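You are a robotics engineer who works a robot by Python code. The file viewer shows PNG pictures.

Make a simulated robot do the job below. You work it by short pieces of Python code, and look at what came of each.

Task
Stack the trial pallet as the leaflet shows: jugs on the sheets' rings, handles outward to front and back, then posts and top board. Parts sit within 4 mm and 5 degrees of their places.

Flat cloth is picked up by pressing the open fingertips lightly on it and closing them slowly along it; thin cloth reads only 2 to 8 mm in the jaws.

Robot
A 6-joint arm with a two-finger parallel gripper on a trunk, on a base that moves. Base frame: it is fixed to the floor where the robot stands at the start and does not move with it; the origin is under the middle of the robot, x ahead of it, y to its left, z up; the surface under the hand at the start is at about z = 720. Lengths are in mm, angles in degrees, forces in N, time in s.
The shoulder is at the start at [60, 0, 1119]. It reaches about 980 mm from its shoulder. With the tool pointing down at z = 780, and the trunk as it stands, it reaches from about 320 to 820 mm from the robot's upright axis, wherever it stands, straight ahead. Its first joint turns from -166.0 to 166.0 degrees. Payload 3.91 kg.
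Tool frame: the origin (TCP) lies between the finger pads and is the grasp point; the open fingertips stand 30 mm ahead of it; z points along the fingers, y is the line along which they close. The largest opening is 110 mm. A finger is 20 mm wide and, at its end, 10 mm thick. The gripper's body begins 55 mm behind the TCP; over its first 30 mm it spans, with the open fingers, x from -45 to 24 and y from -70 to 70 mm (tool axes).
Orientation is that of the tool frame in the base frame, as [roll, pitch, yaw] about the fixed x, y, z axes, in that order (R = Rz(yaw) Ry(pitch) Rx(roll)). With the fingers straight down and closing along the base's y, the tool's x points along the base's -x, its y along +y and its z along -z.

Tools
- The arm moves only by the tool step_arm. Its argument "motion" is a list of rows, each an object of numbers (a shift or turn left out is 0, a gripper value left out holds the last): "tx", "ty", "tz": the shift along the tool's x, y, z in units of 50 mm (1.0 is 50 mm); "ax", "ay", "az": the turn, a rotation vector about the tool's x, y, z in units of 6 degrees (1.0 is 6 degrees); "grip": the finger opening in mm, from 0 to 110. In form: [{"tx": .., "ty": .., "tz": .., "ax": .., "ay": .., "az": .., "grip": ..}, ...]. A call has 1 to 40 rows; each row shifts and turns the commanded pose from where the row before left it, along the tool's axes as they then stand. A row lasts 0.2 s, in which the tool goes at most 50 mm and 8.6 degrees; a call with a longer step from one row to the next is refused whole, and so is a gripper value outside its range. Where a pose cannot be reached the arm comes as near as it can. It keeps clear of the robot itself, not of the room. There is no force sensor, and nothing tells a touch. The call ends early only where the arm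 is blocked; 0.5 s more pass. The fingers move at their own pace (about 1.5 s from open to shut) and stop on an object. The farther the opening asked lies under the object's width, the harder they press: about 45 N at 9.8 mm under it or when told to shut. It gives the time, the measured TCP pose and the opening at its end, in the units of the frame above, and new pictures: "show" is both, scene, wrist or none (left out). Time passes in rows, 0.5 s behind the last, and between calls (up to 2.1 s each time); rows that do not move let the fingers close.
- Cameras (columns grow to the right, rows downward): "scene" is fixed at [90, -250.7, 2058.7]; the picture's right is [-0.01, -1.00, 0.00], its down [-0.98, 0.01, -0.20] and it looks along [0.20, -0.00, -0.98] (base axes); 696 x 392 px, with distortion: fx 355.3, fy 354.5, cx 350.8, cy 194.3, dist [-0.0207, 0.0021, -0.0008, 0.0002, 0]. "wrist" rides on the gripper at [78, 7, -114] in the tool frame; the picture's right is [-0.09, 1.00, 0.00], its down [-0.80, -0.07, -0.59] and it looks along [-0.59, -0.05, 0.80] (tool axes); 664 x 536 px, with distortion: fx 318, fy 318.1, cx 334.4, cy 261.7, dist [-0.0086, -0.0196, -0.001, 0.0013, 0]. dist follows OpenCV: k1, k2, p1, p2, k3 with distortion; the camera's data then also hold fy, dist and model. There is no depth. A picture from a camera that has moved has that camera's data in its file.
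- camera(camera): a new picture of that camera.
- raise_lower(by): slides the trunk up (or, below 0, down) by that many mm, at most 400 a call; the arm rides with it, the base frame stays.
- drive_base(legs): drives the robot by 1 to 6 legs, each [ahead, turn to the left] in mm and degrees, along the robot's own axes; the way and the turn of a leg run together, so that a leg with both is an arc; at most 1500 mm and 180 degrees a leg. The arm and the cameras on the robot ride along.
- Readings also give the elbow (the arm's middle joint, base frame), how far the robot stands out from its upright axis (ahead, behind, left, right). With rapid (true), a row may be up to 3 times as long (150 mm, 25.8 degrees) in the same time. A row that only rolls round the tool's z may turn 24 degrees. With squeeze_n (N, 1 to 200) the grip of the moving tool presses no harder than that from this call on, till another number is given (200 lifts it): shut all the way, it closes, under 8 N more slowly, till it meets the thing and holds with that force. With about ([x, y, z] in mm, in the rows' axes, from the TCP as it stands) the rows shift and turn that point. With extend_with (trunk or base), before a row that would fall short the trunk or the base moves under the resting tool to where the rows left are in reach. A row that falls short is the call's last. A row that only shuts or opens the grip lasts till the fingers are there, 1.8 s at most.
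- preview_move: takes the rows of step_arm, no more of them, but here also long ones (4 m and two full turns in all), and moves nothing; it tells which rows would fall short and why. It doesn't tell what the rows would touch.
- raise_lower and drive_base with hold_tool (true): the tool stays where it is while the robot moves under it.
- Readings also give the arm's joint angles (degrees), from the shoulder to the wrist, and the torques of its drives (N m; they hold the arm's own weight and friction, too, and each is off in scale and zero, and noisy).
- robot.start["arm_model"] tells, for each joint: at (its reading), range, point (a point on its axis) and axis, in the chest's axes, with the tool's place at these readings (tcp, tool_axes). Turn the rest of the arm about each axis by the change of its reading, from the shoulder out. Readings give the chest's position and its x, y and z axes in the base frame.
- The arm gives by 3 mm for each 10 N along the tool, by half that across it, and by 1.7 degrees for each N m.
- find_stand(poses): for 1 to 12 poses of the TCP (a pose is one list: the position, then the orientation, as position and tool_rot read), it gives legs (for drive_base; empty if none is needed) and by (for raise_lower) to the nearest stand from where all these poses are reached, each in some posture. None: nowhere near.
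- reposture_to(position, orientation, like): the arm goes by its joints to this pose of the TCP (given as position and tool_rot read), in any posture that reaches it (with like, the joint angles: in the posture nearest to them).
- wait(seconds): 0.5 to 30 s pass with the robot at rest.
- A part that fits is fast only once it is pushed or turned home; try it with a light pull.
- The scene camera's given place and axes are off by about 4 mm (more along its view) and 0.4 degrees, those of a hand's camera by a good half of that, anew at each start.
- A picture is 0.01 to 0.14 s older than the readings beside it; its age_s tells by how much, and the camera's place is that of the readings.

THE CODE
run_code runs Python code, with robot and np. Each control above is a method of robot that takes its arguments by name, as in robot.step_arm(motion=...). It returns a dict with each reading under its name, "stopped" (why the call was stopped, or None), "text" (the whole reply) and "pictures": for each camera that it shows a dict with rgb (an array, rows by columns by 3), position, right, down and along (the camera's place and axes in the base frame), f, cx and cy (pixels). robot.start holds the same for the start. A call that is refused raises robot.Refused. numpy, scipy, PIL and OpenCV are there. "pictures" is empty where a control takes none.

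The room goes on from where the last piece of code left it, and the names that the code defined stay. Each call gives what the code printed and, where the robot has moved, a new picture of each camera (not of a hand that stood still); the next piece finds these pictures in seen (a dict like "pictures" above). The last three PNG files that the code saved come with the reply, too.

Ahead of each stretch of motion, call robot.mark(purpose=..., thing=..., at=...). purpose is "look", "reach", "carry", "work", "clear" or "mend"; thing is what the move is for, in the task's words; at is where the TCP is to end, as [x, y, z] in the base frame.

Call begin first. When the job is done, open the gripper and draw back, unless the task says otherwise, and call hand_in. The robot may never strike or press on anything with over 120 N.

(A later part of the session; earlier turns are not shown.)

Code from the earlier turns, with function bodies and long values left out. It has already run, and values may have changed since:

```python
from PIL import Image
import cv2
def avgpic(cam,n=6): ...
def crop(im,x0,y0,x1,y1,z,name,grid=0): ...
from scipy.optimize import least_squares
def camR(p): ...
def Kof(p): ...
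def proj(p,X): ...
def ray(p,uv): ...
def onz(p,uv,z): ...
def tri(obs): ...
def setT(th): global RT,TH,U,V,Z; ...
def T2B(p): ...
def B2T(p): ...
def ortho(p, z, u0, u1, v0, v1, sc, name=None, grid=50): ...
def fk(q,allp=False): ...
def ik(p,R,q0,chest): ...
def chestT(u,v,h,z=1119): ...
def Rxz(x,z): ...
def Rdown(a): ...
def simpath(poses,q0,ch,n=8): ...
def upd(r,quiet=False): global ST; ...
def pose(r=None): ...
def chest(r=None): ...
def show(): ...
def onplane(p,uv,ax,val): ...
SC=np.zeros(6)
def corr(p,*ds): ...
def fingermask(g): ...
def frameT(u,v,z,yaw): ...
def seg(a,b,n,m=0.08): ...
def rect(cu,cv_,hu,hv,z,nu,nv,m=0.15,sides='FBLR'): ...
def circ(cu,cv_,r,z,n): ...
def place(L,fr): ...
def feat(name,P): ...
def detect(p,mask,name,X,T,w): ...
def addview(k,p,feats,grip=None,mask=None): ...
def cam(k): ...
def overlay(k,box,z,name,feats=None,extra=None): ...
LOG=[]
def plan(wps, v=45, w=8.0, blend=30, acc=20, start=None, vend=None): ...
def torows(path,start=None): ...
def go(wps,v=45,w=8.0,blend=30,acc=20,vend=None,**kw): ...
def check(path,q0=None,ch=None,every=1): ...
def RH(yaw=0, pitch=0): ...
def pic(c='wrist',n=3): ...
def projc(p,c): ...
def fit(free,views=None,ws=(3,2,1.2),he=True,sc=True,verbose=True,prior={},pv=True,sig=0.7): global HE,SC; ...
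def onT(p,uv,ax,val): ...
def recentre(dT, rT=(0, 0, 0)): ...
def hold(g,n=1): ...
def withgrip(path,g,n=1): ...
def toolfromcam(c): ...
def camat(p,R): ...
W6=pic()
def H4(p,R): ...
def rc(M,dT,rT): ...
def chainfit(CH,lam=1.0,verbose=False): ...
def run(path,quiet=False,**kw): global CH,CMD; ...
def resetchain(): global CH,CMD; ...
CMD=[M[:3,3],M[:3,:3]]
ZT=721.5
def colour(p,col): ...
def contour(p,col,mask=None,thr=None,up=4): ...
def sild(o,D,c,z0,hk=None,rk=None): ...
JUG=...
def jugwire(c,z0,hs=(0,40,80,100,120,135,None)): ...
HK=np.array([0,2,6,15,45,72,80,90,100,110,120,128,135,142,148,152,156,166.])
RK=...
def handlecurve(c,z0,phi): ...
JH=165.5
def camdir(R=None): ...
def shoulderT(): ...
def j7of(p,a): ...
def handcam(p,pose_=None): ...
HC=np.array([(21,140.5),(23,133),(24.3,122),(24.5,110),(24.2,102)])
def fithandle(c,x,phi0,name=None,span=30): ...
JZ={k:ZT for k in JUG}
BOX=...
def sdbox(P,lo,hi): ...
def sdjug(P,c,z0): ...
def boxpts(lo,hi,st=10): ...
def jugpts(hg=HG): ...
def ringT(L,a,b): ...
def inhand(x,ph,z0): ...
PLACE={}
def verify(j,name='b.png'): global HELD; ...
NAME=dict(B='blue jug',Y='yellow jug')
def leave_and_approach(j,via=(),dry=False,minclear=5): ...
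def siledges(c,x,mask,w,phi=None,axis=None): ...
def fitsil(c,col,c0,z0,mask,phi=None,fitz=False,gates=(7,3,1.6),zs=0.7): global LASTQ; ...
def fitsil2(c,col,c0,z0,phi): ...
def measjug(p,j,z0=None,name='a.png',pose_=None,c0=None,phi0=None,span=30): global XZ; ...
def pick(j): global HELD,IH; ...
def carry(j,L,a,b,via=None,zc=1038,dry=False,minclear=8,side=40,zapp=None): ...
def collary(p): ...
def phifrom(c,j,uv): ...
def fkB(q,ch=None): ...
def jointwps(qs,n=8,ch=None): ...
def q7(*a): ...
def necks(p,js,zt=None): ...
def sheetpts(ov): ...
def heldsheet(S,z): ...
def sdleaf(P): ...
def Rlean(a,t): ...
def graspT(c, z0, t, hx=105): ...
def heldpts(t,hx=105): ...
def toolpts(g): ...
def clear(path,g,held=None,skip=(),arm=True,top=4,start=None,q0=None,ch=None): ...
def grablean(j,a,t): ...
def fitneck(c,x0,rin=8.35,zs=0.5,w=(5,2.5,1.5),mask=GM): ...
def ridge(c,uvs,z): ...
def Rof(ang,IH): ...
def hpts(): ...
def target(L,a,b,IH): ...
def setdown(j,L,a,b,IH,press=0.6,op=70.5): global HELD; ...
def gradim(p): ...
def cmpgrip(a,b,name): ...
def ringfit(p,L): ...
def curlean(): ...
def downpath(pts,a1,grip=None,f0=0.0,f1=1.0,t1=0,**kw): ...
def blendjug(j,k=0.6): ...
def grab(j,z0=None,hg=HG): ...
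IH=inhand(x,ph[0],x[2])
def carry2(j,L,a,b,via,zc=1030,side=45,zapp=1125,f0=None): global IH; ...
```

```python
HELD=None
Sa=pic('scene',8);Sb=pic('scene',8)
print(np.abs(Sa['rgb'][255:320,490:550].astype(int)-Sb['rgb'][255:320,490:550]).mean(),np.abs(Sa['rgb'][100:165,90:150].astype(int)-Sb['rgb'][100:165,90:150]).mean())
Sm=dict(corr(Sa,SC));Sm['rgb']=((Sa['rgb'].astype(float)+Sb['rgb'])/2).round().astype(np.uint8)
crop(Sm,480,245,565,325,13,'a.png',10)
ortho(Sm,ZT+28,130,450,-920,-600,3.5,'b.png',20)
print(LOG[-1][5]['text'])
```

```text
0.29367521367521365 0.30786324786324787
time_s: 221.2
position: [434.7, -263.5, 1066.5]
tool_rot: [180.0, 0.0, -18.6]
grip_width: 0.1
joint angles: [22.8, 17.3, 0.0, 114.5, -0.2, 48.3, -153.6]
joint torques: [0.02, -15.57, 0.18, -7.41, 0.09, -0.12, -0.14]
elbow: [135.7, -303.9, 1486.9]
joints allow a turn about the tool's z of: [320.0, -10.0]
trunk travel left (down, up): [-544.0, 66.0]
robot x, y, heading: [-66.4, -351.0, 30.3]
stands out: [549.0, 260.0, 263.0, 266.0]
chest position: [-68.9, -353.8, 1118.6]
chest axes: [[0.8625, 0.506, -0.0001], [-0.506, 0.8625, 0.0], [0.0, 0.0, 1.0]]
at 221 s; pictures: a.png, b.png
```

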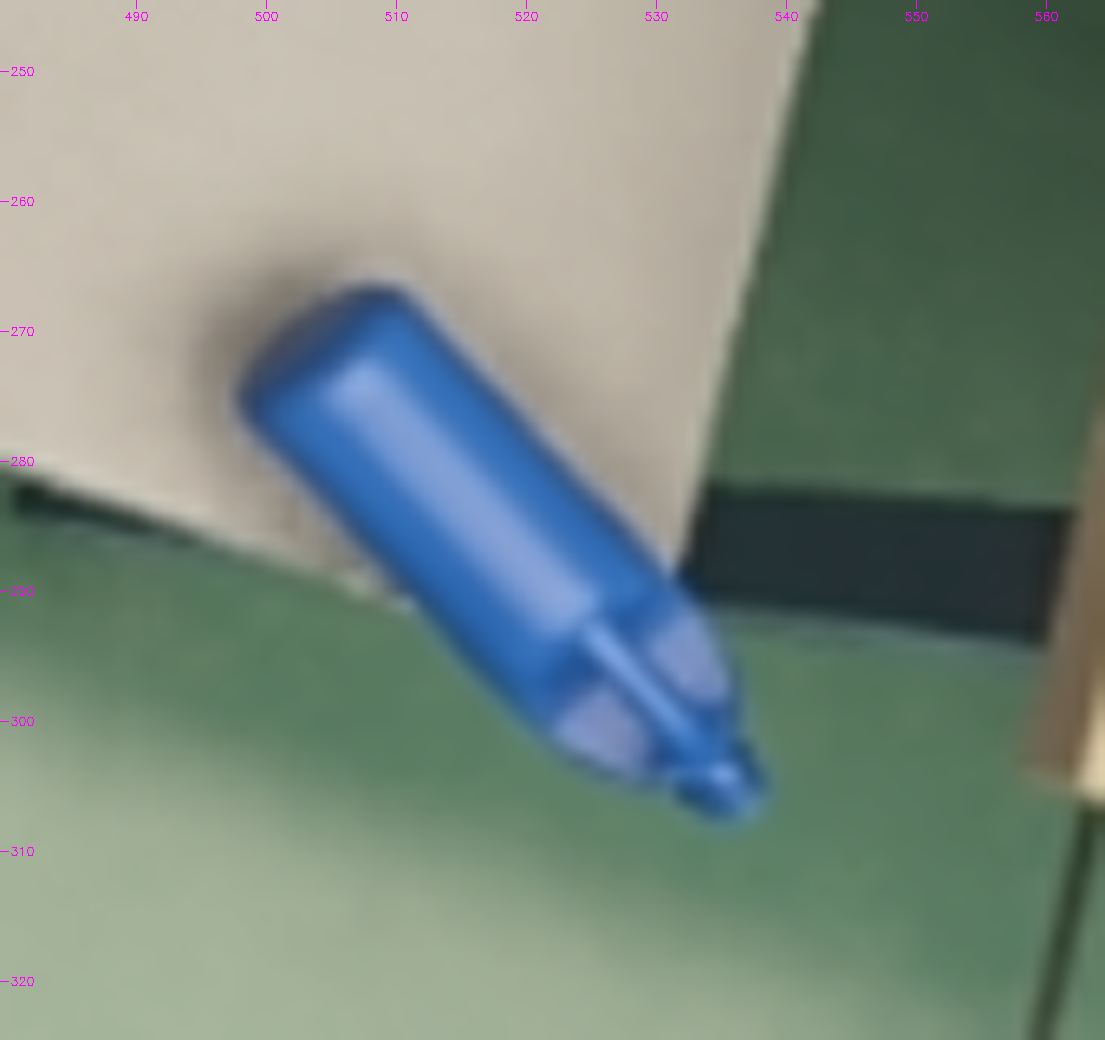

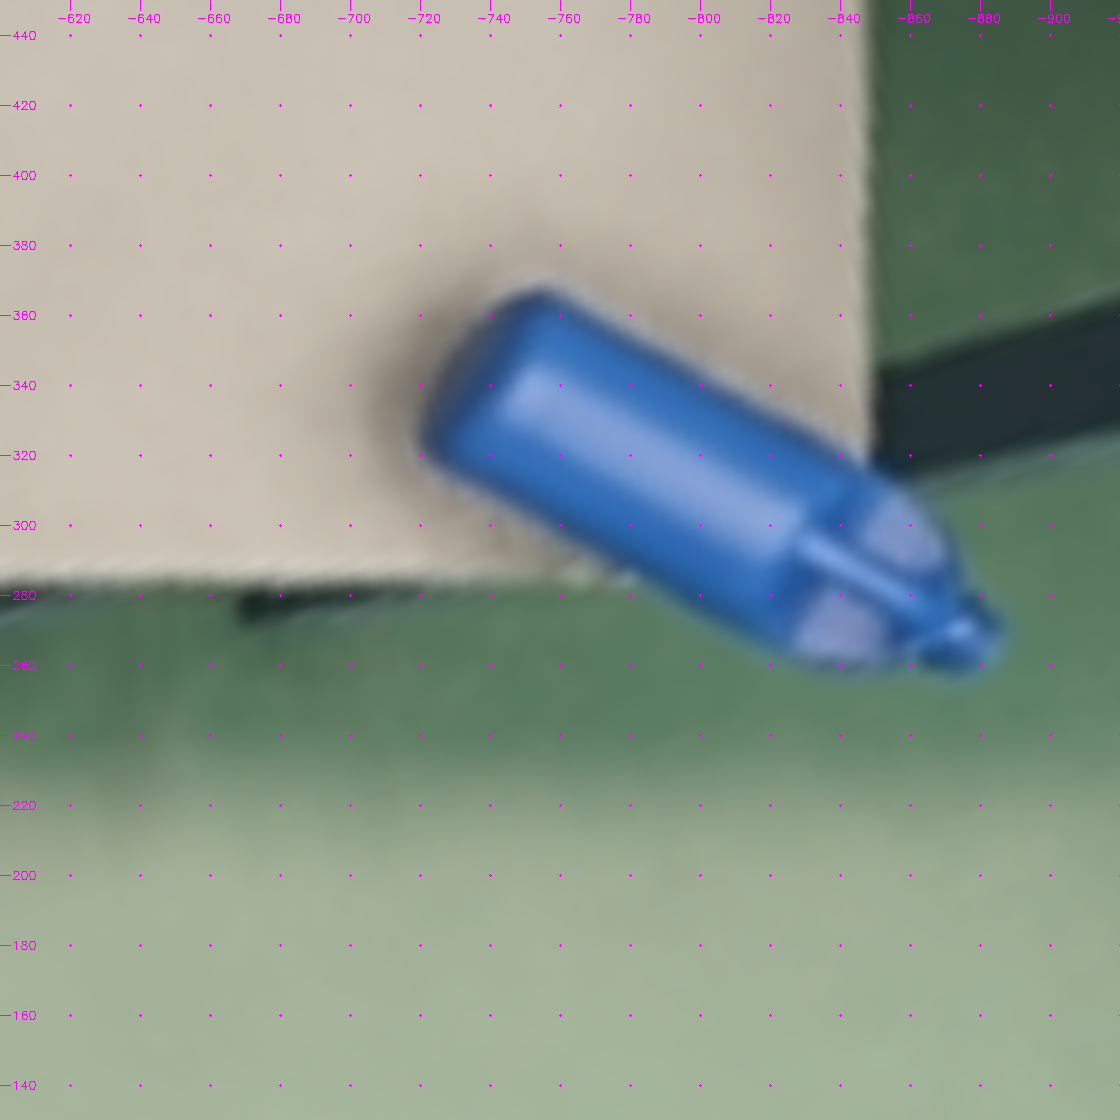

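```python
for a in LOG[-22:]:print(a[0],B2T(a[1]).round(),a[5]['grip_width'],a[5]['joint torques'])
def lyframe(x):
    # x: u,v of the base centre, heading, pitch, roll (0 = handle up), axis height at the base
    ax=np.radians(x[2]);e=np.array([np.cos(ax),np.sin(ax),0]);pt=np.radians(x[3]);zj=e*np.cos(pt)+Z*np.sin(pt);up=Z*np.cos(pt)-e*np.sin(pt);sd=np.cross(zj,up);r=np.radians(x[4])
    xj=up*np.cos(r)+sd*np.sin(r);return np.array([x[0],x[1],x[5]]),np.c_[xj,np.cross(zj,xj),zj]
def injug(c,fr):
    # the camera as seen from the jug's own frame, dressed up as a table-frame camera
    o,R=fr;q=dict(c);q['position']=T2B(R.T@(B2T(c['position'])-o))
    for k in('right','down','along'):q[k]=T2B(R.T@B2T(c[k]))
    return q
def fitpose(cams,mk,x0,sg,ws=(3,2,1.5),skiph=True):
    x=np.array(x0,float)
    for w in ws:
        ob=[(c,siledges(injug(c,mk(x)),np.zeros(3),m,w,0 if skiph else None)[0]) for c,m in cams]
        def res(x):
            o=[]
            for c,Q in ob:
                cj=injug(c,mk(x));D=B2T(ray(cj,Q));O=B2T(cj['position']);h=np.linspace(0,JH,111);r=np.interp(h,HK,RK)
                # distance of each ray to the stack of circles
                a=np.arange(72)*np.pi/36;P=np.stack([r[:,None]*np.cos(a),r[:,None]*np.sin(a),h[:,None]+0*a],-1).reshape(-1,3)-O
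                t=(h[None]-O[2])/D[:,2:3];du=O[0]+D[:,0:1]*t;dv=O[1]+D[:,1:2]*t;rho=np.hypot(du,dv)+1e-9
                cs_=np.abs(du*D[:,0:1]+dv*D[:,1:2])/rho;sc=np.abs(D[:,2:3])/np.sqrt(D[:,2:3]**2+cs_**2)
                d=((rho-r)*sc).min(1);o.append(d/(np.linalg.norm(O)/c['f']))
            return np.concatenate(o+[(x-x0)/sg*0.3])
        r=least_squares(res,x,loss='cauchy',f_scale=0.3,diff_step=None,x_scale=1,jac='3-point');x=r.x
    return x,[len(Q) for c,Q in ob],round(float(np.median(np.abs(r.fun))),2)
LY0=np.array([343,-737,-119,0,0,ZT+27.5])
LY,n,e=fitpose([(Sm,None)],lyframe,LY0,np.array([10,10,10,0.3,0.01,0.3]));print(LY,n,e)
cj=injug(Sm,lyframe(LY))
overlay(cj,(485,255,555,320),14,'a.png',[],np.vstack([jugwire((0,0),0,(3,90,None)),handlecurve((0,0),0,0)]))
print(fithandle(cj,np.zeros(3),0,None,35))
for z in(700,750,800):print('other table',z,B2T(onz(Sm,[(562.3,306),(604,119)],z)))
```

```text
139.7 [825. -33. 840.] 54.7 [-0.09, -29.21, 0.26, -8.84, 0.33, -0.2, -0.1]
145.6 [ 412.   74. 1066.] 54.6 [0.21, -19.25, 0.24, -7.51, 0.26, 0.24, -0.06]
147.0 [ 412.   74. 1057.] 70.6 [0.23, -19.25, 0.11, -7.41, 0.26, 0.18, -0.13]
152.9 [ 809. -668.  931.] 74.5 [0.02, -30.39, 0.07, -9.15, 0.43, -0.32, -0.16]
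156.2 [ 808. -669.  839.] 54.2 [-0.25, -29.59, 0.14, -8.89, 0.33, -0.32, -0.15]
162.7 [ 412.  -10. 1066.] 54.2 [0.48, -18.09, 0.15, -7.08, 0.27, 0.33, -0.14]
164.1 [ 413.  -11. 1056.] 70.2 [0.35, -17.04, 0.3, -7.37, 0.17, 0.44, -0.13]
168.9 [ 573. -397.  932.] 80.1 [-0.22, -19.7, 0.18, -5.54, -0.06, -0.17, -0.07]
172.4 [ 573. -395.  842.] 54.3 [-0.19, -20.66, 0.15, -4.64, 0.01, -0.05, -0.1]
177.0 [ 408.  -97. 1068.] 53.9 [0.35, -12.13, 0.09, -6.99, 0.02, -0.11, -0.12]
178.3 [ 408.  -96. 1057.] 70.0 [0.13, -12.09, 0.17, -7.08, 0.05, 0.0, -0.12]
183.0 [ 704. -689.  932.] 80.2 [-0.27, -28.43, 0.21, -8.45, -0.06, -0.13, -0.05]
186.7 [ 704. -690.  842.] 54.4 [0.08, -28.49, 0.16, -8.41, 0.0, 0.03, -0.1]
192.5 [ 500.   75. 1067.] 53.7 [-0.07, -20.01, 0.12, -8.02, 0.0, -0.13, -0.05]
193.5 [ 501.   76. 1057.] 70.8 [-0.04, -20.38, 0.26, -7.91, -0.02, -0.16, -0.07]
198.0 [ 551. -512.  932.] 80.2 [0.12, -19.5, 0.12, -6.12, 0.07, 0.0, -0.11]
201.5 [ 554. -513.  842.] 54.2 [0.09, -21.4, 0.13, -5.14, -0.02, -0.15, -0.1]
206.0 [ 500.  -10. 1068.] 54.0 [0.11, -17.0, 0.13, -7.99, -0.07, -0.16, -0.07]
207.3 [ 500.  -10. 1057.] 70.1 [0.26, -18.12, 0.2, -7.35, 0.05, -0.15, -0.13]
212.6 [ 425. -761.  932.] 80.0 [0.32, -22.17, 0.16, -6.95, 0.09, 0.01, -0.11]
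216.4 [ 425. -763.  842.] 54.2 [0.16, -23.92, 0.17, -5.92, 0.05, -0.01, -0.14]
221.2 [ 500.  -96. 1067.] 0.1 [0.02, -15.57, 0.18, -7.41, 0.09, -0.12, -0.14]
[ 344.55 -734.93 -118.69    0.02   -0.    749.02] [42] 0.24
(np.float64(6.75), np.float64(5.4), np.float64(3.023239357794728))
other table 700 [[ 301.08 -997.67  700.  ]
 [1090.24 -993.38  700.  ]]
other table 750 [[ 296.22 -968.44  750.  ]
 [1056.36 -964.31  750.  ]]
other table 800 [[ 291.37 -939.2   800.  ]
 [1022.48 -935.23  800.  ]]
at 221 s; pictures: a.png
```

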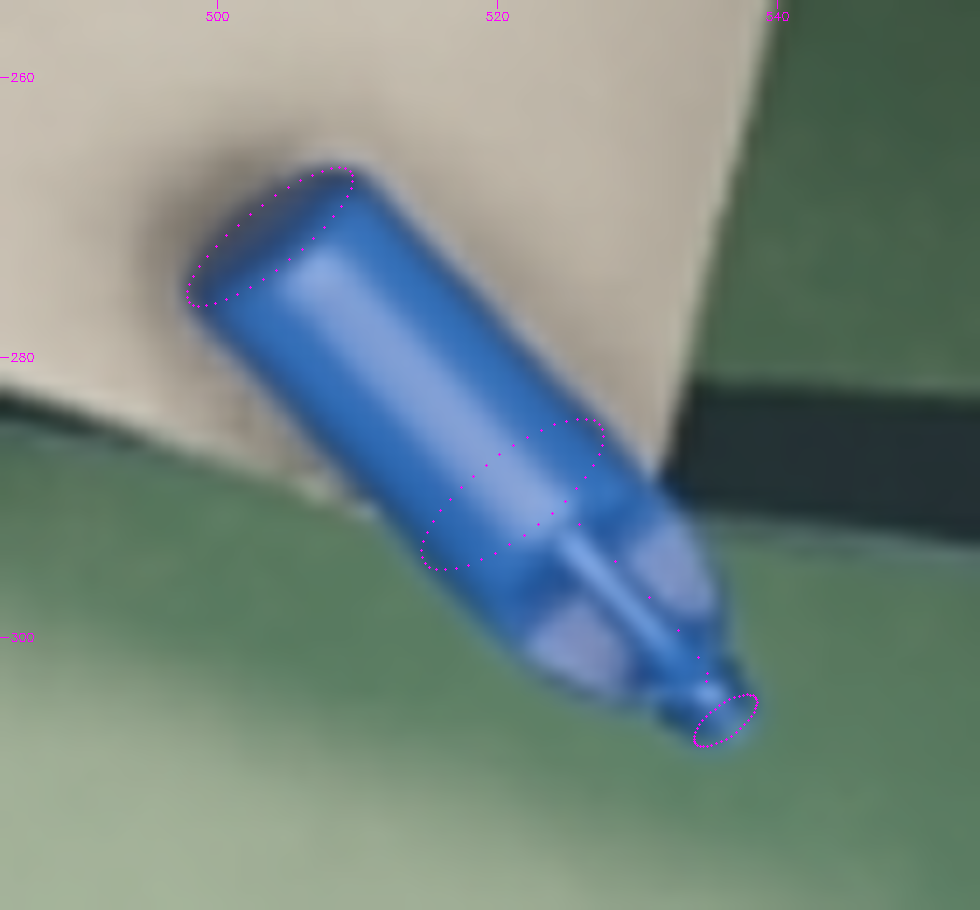

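```python
crop(W6,0,160,160,330,6,'a.png',10);crop(Sm,545,100,620,320,5,'b.png',10)
```

```text
at 221 s; pictures: a.png, b.png
```

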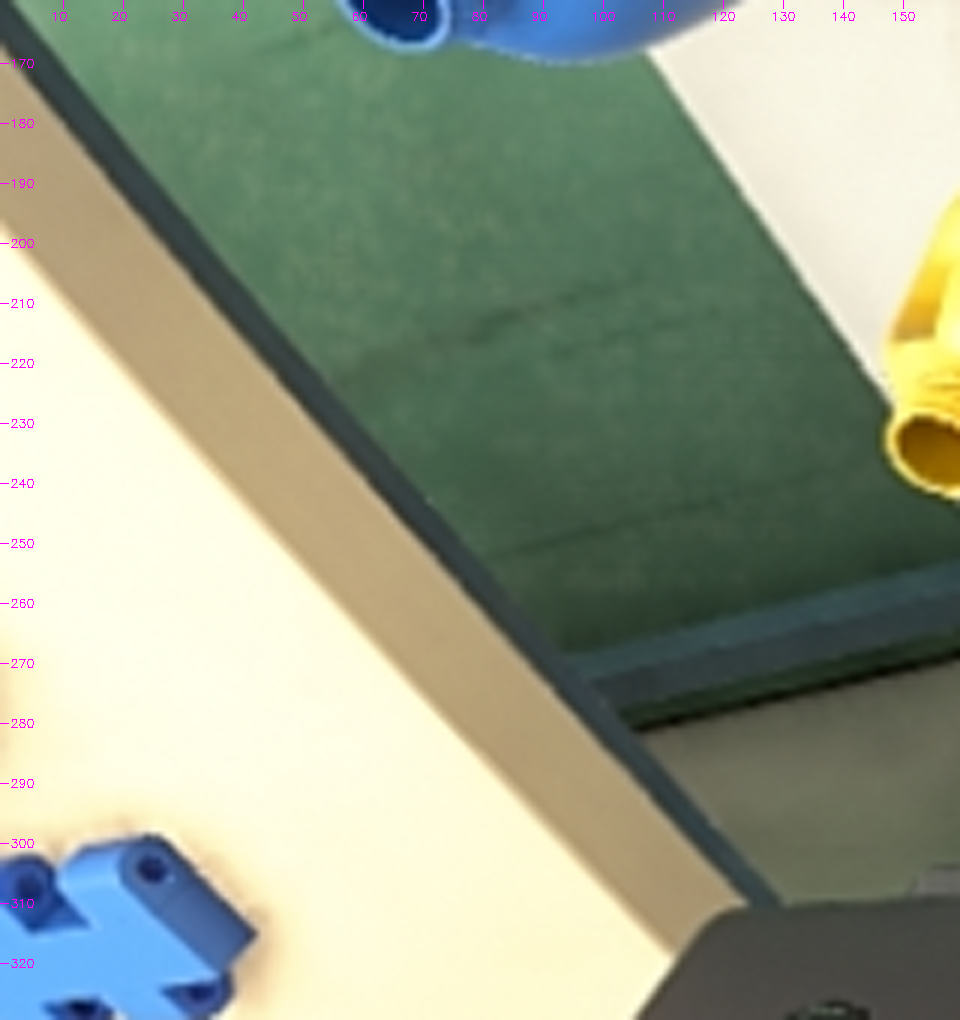

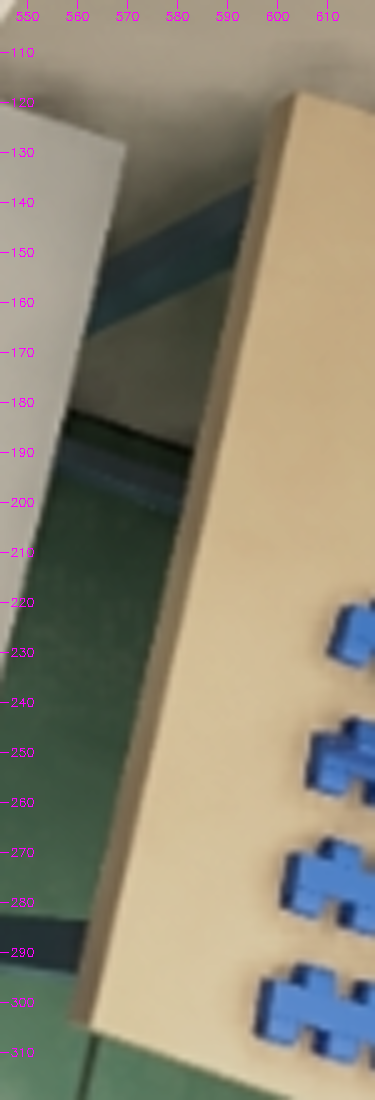

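```python
c6=cam('W6')
for z in(780,820,860,900,940):print(z,B2T(onz(Sm,[(562.8,305),(603.8,118.3)],z))[:,:2].ravel(),B2T(onz(c6,[(3,201.5),(110,317)],z))[:,:2].ravel())
```

```text
780 [ 297.2  -951.78 1038.66 -945.53] [  461.71 -1001.48   712.11  -999.06]
820 [ 293.2  -928.37 1011.48 -922.31] [ 455.05 -950.97  681.33 -948.78]
860 [ 289.19 -904.96  984.29 -899.09] [ 448.39 -900.45  650.55 -898.5 ]
900 [ 285.19 -881.54  957.11 -875.87] [ 441.73 -849.94  619.76 -848.22]
940 [ 281.18 -858.13  929.93 -852.65] [ 435.07 -799.42  588.98 -797.94]
at 221 s; pictures: none, as the robot has not moved
```

```python
BOX['other']=([286,-2000,700],[1000,-900,862])
BOX['table']=([283,-857,680],[985,845,ZT])
JUG['B5']=np.array([5000,5000,0.])
def lygrasp(LY,h=75):
    o,R=lyframe(LY);return o+R[:,2]*h+14*Z,Rdown(LY[2])
g,Rg=lygrasp(LY);print(g)
pts=[(500,-190,1060),(430,-580,950),(g[0]+8,g[1]+15,885),tuple(g+[0,0,62])]
path=downpath(pts,LY[2],None,0.05,0.9,acc=15,blend=25)
path=[(p,R,(84 if i>=3 else None)) for i,(p,R,_) in enumerate(path)]
ok,qe=check(path);clear(path[:3],2,top=3);o=clear(path[3:],84,top=5,start=path[2][:2])
p2=plan([(T2B(g),Rg)],start=path[-1][:2]);_,qg=check(p2,qe);clear(p2,84,top=5,start=path[-1][:2],q0=qe)
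def Rside(psi,pitch=90):
    a=np.radians(psi);e=np.cos(a)*U+np.sin(a)*V;t=np.radians(pitch);return Rxz(e*np.cos(t)+Z*np.sin(t),-Z*np.cos(t)+e*np.sin(t))
SP=np.array([445,-650.]);psi=LY[2]
def sideTCP(sp,psi,h):return np.r_[sp,ZT+h]-14*B2T(Rside(psi)[:,2])
s_=sideTCP(SP,psi,75)
p3=plan([(T2B(g+[5,10,70]),Rg),(T2B([370,-720,875]),Rside(psi,25)),(T2B(s_+[0,0,55]),Rside(psi,90)),(T2B(s_),Rside(psi))],start=(T2B(g),Rg));_,qs=check(p3,qg);clear(p3,56,top=5,start=(T2B(g),Rg),q0=qg)
assert ok and o[0][0]>10
```

```text
[ 308.54 -800.72  763.04]
check True rows 21 min [  24.   13.  102.   -0.   27. -157.] max [ 117.   51.  131.   -0.   48. -126.] end [ 117.   51.  102.   -0.   27. -128.] maxstep [6. 4. 4. 0. 3. 3.] 0.0
clear [(30.2, 'body', 'Y1', 0.5), (39.6, 'body', 'B2', 2.0), (46.7, 'fing', 'Y1', 0.5)]
clear [(48.1, 'body', 'B2', 0.5), (54.0, 'body', 'other', 18.0), (63.1, 'fing', 'other', 18.0), (63.6, 'cam', 'other', 18.0), (68.2, 'fing', 'B2', 0.5)]
check True rows 4 min [ 117.   52.   99.   -0.   22. -128.] max [ 117.   58.  102.   -0.   26. -128.] end [ 117.   58.   99.   -0.   22. -128.] maxstep [0. 3. 1. 0. 2. 0.] 0.0
clear [(11.5, 'fing', 'table', 4.0), (17.9, 'cam', 'other', 4.0), (50.9, 'body', 'other', 1.5), (63.1, 'fing', 'other', 3.5), (69.4, 'j7', 'other', 4.0)]
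check True rows 17 min [  69.   42.   95.  -83.   21. -128.] max [117.  79. 118.  -0.  91.  -6.] end [ 69.  79.  95. -79.  91.  -6.] maxstep [ 6.  5.  5. 23.  8. 27.] 0.0
clear [(18.0, 'fing', 'table', 0.5), (18.8, 'cam', 'other', 0.5), (23.0, 'wrist', 'table', 17.0), (30.0, 'body', 'table', 17.0), (37.0, 'j7', 'table', 17.0)]
at 221 s; pictures: none, as the robot has not moved
```

```python
import inspect
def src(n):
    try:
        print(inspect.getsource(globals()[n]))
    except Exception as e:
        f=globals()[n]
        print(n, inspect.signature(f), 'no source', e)
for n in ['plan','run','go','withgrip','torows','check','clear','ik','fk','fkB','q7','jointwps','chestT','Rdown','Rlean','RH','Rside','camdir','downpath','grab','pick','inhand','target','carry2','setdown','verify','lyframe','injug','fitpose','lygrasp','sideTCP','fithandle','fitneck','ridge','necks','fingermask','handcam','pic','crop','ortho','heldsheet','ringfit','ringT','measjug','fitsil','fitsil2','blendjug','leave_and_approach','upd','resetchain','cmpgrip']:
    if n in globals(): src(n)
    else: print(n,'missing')
print(len(path), path[0], path[-1])
```

```text
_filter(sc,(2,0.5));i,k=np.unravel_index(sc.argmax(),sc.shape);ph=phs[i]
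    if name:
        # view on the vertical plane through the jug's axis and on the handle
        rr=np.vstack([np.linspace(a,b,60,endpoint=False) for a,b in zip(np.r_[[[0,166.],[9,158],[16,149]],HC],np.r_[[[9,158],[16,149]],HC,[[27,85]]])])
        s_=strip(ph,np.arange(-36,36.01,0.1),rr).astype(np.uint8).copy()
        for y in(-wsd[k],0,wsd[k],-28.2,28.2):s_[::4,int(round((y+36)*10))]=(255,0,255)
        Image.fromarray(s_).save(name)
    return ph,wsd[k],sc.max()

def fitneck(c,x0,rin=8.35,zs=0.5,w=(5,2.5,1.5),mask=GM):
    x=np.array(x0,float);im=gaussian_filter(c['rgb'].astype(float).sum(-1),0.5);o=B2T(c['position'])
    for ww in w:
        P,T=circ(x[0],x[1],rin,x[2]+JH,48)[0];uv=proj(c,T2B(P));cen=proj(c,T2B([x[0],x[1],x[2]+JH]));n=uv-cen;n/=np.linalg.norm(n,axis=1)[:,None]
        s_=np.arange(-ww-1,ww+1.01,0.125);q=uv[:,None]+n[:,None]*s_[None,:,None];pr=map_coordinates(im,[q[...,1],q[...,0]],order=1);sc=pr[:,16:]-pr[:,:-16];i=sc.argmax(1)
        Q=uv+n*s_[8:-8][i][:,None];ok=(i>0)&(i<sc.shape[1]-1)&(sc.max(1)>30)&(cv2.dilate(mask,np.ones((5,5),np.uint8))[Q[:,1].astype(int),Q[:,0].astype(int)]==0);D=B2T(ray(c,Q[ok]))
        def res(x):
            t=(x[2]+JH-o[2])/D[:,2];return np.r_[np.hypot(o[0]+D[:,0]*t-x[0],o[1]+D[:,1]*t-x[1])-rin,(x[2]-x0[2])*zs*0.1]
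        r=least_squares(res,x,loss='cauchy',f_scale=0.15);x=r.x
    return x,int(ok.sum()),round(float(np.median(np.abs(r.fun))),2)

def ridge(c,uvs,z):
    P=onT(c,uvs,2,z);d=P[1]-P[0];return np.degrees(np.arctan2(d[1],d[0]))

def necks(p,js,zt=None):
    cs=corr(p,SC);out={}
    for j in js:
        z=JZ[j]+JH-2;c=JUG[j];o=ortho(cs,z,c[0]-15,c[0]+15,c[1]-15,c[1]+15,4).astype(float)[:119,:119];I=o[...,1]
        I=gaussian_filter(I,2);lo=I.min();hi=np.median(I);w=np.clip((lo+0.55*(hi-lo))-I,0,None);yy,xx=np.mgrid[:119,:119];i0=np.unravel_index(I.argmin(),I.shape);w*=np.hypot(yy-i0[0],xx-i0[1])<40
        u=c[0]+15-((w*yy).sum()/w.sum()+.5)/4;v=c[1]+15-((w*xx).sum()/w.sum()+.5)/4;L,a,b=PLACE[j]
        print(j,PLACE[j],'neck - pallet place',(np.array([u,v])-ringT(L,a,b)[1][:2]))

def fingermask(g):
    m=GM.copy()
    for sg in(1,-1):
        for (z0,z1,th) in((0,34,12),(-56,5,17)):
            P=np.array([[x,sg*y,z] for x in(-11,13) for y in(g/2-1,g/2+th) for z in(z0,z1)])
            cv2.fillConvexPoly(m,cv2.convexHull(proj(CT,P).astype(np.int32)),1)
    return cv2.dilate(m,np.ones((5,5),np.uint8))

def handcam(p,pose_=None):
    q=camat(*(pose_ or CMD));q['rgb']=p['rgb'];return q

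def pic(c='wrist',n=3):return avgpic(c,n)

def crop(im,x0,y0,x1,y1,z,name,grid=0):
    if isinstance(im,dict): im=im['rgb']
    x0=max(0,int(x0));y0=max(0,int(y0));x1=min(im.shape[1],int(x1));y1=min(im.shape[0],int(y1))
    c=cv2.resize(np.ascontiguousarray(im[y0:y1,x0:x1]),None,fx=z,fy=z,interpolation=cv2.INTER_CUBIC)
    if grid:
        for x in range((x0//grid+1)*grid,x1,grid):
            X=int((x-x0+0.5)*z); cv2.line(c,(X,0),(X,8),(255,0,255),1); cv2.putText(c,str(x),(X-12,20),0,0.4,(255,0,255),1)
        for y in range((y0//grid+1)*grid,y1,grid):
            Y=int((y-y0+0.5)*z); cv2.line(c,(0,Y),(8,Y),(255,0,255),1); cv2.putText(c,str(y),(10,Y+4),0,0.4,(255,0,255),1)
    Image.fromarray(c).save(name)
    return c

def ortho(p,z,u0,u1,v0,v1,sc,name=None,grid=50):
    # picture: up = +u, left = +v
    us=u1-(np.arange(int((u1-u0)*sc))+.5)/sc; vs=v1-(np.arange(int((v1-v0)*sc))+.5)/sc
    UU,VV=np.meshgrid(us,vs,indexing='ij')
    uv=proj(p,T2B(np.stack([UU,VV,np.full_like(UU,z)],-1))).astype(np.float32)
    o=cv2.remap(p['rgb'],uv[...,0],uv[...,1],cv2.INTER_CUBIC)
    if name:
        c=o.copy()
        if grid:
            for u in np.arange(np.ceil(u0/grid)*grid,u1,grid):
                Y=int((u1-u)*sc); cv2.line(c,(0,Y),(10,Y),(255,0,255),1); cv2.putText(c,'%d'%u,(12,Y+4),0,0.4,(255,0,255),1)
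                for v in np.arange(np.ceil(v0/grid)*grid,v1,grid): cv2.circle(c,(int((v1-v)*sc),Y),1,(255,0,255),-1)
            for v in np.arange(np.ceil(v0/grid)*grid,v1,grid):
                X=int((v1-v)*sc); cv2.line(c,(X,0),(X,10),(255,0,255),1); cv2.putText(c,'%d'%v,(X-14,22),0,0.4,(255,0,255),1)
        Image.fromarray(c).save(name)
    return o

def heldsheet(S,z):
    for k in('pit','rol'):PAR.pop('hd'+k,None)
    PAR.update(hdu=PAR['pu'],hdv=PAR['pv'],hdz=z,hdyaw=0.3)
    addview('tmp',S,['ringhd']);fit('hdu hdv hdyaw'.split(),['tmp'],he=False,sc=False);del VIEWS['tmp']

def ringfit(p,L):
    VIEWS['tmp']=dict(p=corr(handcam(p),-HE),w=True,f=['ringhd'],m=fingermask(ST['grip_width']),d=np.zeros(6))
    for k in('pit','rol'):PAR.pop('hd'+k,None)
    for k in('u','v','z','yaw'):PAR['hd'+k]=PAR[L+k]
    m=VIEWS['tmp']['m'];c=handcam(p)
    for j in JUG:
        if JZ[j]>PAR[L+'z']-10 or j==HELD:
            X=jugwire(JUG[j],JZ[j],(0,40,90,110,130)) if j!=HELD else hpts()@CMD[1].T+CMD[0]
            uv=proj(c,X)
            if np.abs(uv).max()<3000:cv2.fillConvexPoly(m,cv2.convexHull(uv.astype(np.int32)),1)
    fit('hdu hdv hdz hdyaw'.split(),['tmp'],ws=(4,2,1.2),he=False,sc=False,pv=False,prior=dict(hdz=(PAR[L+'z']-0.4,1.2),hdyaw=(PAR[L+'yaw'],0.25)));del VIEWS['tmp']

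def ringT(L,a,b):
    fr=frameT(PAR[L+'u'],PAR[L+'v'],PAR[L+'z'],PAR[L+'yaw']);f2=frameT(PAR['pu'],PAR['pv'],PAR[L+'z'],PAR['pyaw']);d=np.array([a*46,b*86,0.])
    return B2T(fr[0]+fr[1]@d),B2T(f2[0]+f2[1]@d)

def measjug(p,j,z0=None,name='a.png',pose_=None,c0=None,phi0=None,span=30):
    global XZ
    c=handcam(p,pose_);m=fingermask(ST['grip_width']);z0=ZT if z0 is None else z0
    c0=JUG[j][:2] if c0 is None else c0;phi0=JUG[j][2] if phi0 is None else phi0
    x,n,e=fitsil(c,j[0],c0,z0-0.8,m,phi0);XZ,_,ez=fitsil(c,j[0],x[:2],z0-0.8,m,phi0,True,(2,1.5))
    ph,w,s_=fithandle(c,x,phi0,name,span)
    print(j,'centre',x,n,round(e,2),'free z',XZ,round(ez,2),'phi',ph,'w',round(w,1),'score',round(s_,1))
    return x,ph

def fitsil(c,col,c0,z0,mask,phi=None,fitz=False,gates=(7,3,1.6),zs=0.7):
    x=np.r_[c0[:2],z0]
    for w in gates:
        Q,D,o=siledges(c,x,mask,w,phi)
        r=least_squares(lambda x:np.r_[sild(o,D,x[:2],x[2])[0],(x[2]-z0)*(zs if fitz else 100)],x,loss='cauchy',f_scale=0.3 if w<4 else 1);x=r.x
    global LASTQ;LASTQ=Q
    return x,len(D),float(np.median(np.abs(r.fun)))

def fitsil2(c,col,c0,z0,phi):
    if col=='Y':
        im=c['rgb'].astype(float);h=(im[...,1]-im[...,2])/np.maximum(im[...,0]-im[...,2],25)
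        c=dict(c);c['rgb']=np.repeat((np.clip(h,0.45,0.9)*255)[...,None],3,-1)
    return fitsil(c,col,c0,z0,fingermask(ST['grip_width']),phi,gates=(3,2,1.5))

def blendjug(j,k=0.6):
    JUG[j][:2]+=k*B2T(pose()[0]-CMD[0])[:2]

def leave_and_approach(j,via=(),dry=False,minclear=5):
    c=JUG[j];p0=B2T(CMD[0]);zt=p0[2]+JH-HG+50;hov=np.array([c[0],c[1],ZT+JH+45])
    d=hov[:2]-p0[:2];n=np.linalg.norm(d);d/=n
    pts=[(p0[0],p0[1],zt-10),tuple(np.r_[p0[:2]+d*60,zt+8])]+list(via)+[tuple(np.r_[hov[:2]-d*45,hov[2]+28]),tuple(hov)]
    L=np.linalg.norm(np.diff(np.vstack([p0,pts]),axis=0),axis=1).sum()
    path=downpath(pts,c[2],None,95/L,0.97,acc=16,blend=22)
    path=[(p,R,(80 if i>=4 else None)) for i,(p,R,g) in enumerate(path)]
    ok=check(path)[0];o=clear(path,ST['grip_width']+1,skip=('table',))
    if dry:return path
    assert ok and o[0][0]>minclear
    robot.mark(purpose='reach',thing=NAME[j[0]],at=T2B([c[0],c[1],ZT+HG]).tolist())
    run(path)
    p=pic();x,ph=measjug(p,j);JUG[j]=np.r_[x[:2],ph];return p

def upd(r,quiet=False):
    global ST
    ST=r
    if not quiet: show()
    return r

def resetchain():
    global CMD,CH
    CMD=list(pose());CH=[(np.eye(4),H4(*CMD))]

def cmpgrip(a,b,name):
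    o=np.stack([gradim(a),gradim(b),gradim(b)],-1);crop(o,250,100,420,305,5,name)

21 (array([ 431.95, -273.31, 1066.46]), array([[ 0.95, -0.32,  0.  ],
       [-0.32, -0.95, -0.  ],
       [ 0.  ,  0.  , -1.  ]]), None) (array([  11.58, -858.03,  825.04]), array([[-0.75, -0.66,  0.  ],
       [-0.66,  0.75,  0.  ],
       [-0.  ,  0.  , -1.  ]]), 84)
at 221 s; pictures: none, as the robot has not moved
```

```python
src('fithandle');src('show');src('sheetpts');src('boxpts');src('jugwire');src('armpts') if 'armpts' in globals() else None
print(BOX);print(JUG);print(JZ);print(PLACE);print(IH,HELD,LY,g,SP, HC)
S=pic('scene');crop(S,200,0,696,392,2,'a.png')
```

```text
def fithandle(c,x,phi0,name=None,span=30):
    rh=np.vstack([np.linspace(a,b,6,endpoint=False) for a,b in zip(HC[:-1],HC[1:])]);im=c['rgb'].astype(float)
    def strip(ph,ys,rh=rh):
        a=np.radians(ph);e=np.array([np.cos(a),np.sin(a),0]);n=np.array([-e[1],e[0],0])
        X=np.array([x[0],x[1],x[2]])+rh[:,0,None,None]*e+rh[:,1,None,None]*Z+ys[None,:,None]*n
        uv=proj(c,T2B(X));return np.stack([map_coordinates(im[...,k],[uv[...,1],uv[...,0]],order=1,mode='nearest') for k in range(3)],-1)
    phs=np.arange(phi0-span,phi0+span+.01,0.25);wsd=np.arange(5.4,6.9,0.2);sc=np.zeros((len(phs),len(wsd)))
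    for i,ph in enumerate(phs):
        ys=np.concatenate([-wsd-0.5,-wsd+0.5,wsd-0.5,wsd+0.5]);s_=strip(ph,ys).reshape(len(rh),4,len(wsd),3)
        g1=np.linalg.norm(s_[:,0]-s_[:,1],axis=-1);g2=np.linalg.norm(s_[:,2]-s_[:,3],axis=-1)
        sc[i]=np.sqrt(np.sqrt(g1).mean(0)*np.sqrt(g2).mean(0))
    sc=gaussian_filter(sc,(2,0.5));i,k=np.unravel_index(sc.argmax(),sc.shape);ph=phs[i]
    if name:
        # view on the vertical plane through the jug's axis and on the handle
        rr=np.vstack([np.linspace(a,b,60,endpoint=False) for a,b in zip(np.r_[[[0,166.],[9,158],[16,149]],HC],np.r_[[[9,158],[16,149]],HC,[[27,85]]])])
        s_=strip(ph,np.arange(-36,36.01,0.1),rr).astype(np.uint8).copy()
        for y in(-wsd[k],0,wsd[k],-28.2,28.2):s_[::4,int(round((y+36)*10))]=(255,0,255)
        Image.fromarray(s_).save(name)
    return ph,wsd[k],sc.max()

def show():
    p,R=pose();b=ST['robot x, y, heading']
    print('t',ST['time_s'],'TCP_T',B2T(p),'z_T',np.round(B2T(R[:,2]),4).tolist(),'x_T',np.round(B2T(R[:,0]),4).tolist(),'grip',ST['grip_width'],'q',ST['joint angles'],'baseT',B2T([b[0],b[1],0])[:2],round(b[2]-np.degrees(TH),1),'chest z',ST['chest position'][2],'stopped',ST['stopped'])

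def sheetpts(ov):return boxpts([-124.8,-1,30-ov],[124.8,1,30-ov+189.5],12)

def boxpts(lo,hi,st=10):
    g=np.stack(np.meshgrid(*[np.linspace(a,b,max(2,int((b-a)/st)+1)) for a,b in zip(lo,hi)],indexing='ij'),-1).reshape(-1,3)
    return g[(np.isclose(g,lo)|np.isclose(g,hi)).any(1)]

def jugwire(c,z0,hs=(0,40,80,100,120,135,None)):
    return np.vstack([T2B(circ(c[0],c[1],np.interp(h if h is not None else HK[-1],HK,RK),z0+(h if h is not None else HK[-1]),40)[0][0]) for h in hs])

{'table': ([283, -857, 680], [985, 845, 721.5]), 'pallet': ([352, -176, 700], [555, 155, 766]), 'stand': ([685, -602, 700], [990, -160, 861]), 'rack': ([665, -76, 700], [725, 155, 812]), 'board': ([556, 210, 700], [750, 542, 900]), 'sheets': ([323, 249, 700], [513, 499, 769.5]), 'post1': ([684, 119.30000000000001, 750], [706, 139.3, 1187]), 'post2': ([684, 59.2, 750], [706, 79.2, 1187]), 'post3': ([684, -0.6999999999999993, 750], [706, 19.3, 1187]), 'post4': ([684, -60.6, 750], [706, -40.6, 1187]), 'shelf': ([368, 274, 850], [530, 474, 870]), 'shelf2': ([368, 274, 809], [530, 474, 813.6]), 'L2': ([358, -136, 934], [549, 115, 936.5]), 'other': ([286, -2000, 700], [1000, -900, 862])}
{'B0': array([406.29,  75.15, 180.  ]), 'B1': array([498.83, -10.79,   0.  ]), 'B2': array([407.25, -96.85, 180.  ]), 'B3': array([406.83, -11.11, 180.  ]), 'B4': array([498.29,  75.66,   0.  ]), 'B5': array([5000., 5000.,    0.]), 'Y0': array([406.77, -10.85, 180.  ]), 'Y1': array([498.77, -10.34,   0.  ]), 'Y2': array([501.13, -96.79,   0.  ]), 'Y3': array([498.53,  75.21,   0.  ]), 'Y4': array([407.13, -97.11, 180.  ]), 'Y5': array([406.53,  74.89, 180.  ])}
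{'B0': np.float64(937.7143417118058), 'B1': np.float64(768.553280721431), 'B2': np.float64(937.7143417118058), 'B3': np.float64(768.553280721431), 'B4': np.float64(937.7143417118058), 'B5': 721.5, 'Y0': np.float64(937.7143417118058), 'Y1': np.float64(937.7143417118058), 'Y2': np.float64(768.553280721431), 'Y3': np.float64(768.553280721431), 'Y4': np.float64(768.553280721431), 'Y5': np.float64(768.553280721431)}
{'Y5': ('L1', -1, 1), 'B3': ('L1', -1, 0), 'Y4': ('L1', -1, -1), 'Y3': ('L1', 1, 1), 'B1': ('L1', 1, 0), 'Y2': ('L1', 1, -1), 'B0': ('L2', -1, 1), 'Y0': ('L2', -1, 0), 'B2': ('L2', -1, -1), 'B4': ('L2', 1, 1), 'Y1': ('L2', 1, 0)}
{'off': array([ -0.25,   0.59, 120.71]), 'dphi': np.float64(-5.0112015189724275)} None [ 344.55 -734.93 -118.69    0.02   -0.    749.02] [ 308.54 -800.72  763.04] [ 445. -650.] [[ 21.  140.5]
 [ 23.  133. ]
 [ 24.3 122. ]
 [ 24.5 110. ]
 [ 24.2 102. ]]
at 221 s; pictures: a.png
```

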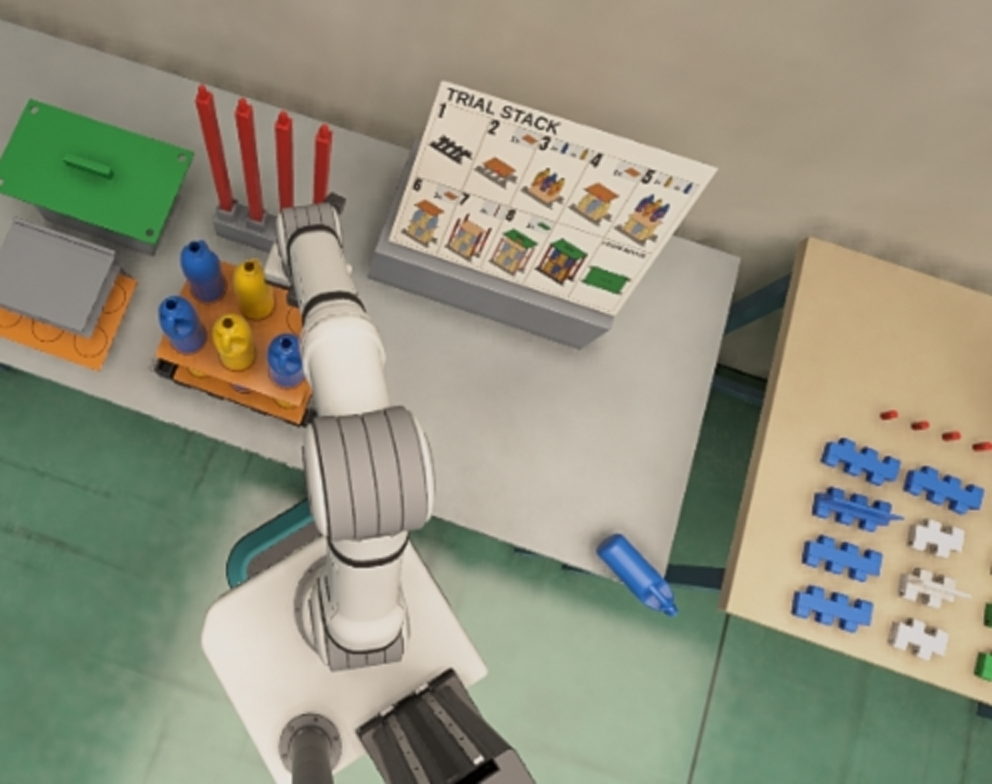

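```python
print(B2T(CMD[0]),camdir());check(path);o=clear(path,84,skip=('table',))
for p_,R_,g_ in path[::2]:print(B2T(p_),round(camdir(R_)),g_)
assert o[0][0]>5
robot.mark(purpose='mend',thing='fallen blue jug',at=T2B(g).tolist())
run(path)
W=pic();c=handcam(W);crop(W,0,0,664,536,1.5,'a.png')
x,n,e=fitpose([(c,fingermask(84))],lyframe,LY,np.array([5,5,5,1,1e-3,1.]));print(x,n,e)
```

```text
[ 499.93  -96.16 1067.26] 1.841493968295415
check True rows 21 min [  24.   13.  102.   -0.   27. -157.] max [ 117.   51.  131.   -0.   48. -126.] end [ 117.   51.  102.   -0.   27. -128.] maxstep [6. 4. 4. 0. 3. 3.] 0.0
clear [(5.7, 'fing', 'Y1', 0.5), (30.2, 'body', 'Y1', 0.5), (39.6, 'body', 'B2', 2.0), (50.2, 'body', 'Y0', 0.5)]
[ 499.94 -106.47 1066.46] 2 None
[ 499.87 -171.28 1061.31] -4 None
[ 488.1  -256.33 1041.29] -20 84
[ 473.   -340.43 1017.57] -35 84
[ 457.9  -424.53  993.85] -51 84
[ 442.81 -508.64  970.13] -66 84
[ 423.19 -591.14  946.42] -82 84
[ 382.47 -666.18  922.77] -97 84
[ 341.2  -741.02  899.12] -113 84
[ 312.72 -792.89  856.32] -119 84
[ 308.54 -800.72  825.04] -119 84
  rows 21 t 225.8 TCP [ 307.76 -800.55  824.7 ] read-cmd [-0.79  0.16 -0.34] [ 0.18 -0.1  -0.01] grip 83.9 q [ 117   51  102    0   27 -128] cz 1118.6
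[ 343.95 -734.51 -118.66   -4.46   -0.    762.23] [189] 0.23
at 226 s; pictures: scene, wrist, a.png
```

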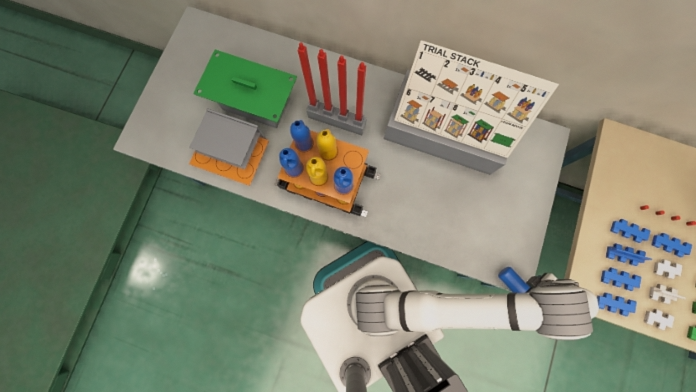

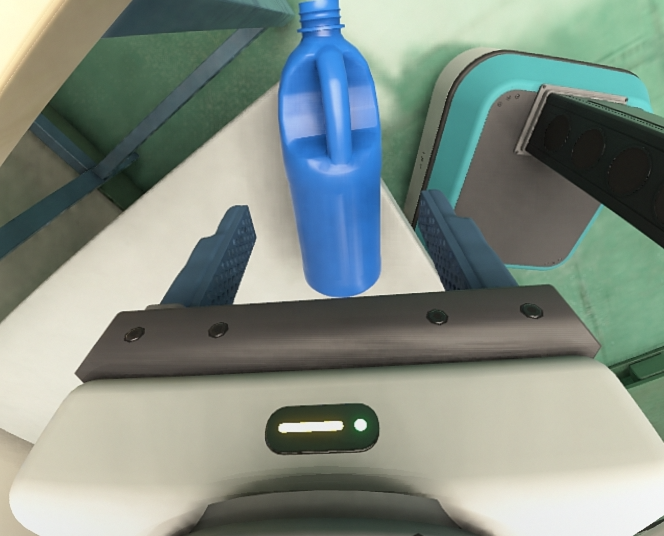

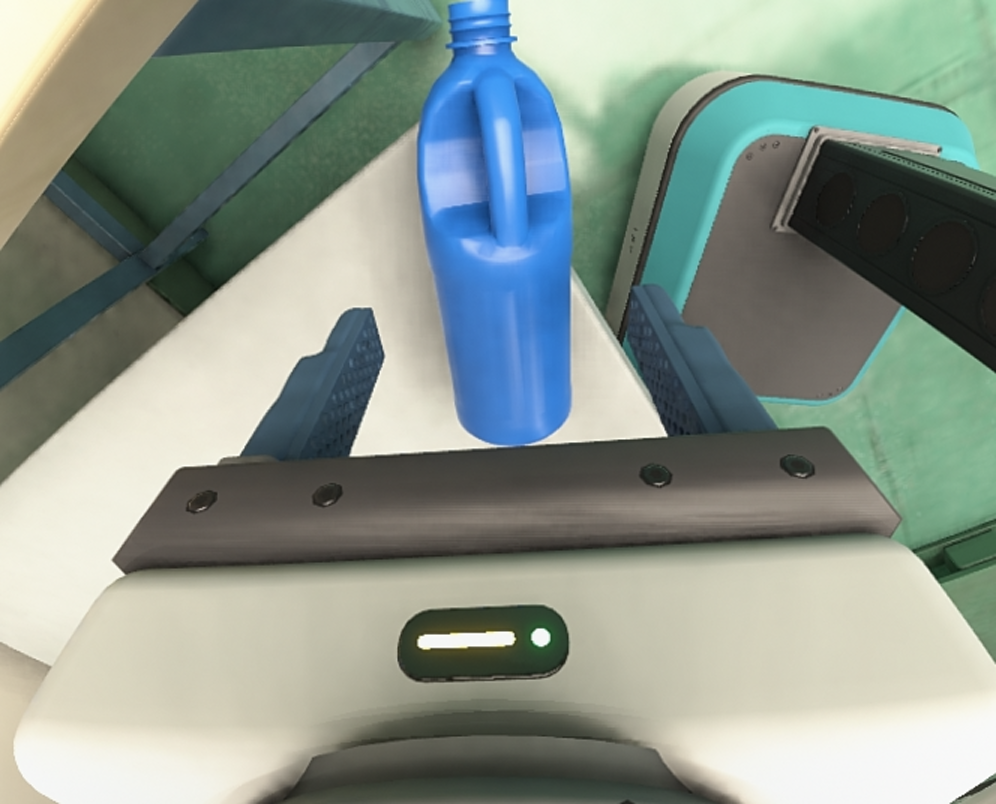

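```python
print(HK,RK)
def drawjug(c,fr,name,box=(240,0,430,320),z=3.3,hs=(0,3,20,40,60,80,100,120,135,145,155,165.5),ph=0):
    cj=injug(c,fr);im=crop(c,*box,z,name)
    P=np.vstack([jugwire([0,0],0,hs),handlecurve([0,0],0,ph)]);uv=(proj(cj,P)-box[:2]+0.5)*z
    for a in uv:cv2.circle(im,(int(a[0]),int(a[1])),1,(255,0,0),-1)
    Image.fromarray(im).save(name);return im
x1,n,e=fitpose([(c,fingermask(84))],lyframe,LY,np.array([5,5,5,.05,1e-3,.1]));print(x1,n,e)
a=drawjug(c,lyframe(x1),'a.png');b=drawjug(c,lyframe(x),'a.png');Image.fromarray(np.hstack([a,b])).save('a.png')
print(fithandle(injug(c,lyframe(x1)),np.zeros(3),0,'b.png'))
```

```text
[  0.     2.     6.    15.    45.    72.    80.    90.   100.   110.   120.   128.   135.   142.   148.   152.   156.   165.52] [24.6  26.06 27.94 27.48 26.8  26.65 27.44 28.22 28.14 27.93 27.22 25.81 23.3  19.89 15.44 11.   11.45  9.49]
[ 343.86 -734.37 -118.56   -4.69   -0.    762.64] [195] 0.23
(np.float64(11.75), np.float64(6.000000000000001), np.float64(6.645871035526021))
at 226 s; pictures: a.png, b.png
```

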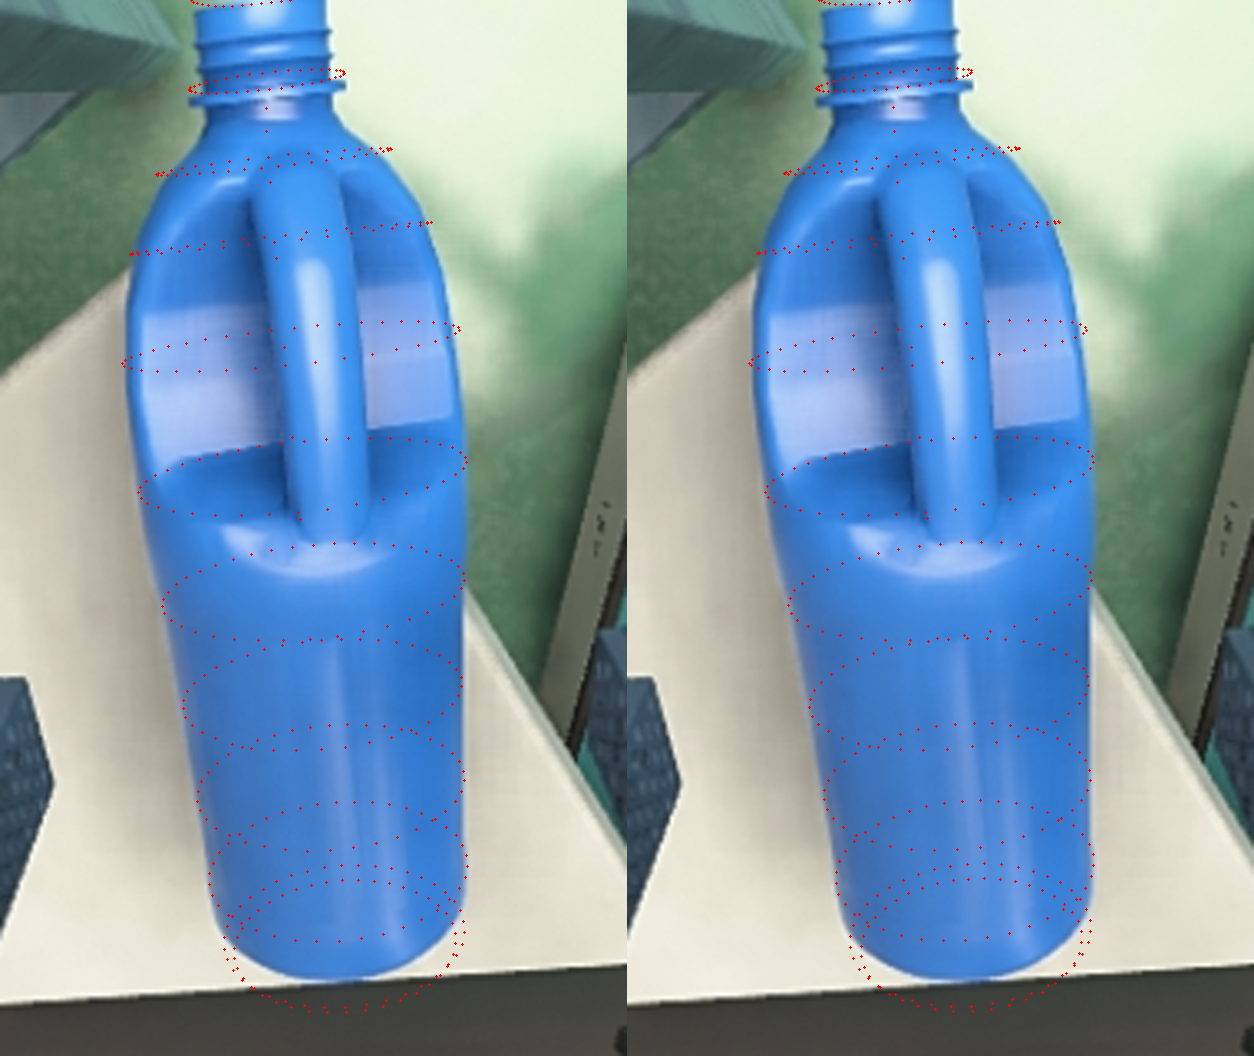

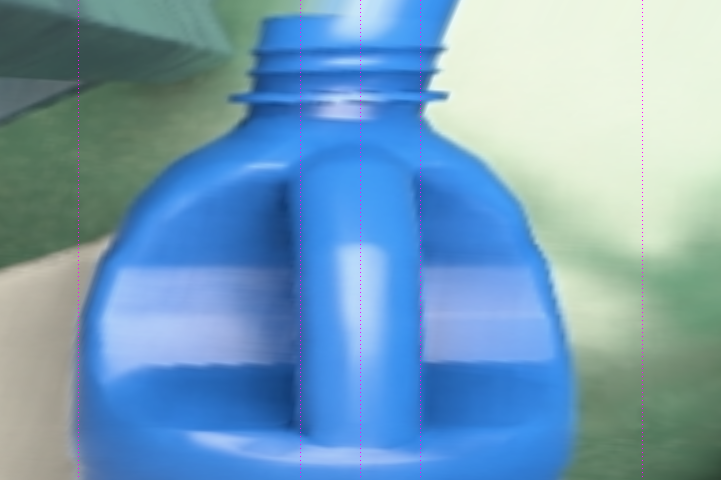

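```python
mk=lambda y:lyframe([y[0],y[1],y[2],0,0,749.3])
y,n,e=fitpose([(c,fingermask(84))],mk,LY[:3],np.array([50,50,50.]),ws=(5,3,2));print(y,n,e)
a=drawjug(c,mk(y),'a.png');b=drawjug(c,lyframe(LY),'a.png');Image.fromarray(np.hstack([a,b])).save('a.png')
print(fithandle(injug(c,mk(y)),np.zeros(3),0,'b.png'))
# table edges seen from here
print(onT(c,np.array([[275,86],[100,228],[385,182],[435,268]]),2,721.5))
```

```text
[ 346.13 -735.59 -119.59] [153] 0.29
(np.float64(12.75), np.float64(6.200000000000001), np.float64(6.457523347112669))
[[ 311.25 -861.    721.5 ]
 [ 493.24 -862.6   721.5 ]
 [ 284.96 -769.49  721.5 ]
 [ 286.17 -675.9   721.5 ]]
at 226 s; pictures: a.png, b.png
```

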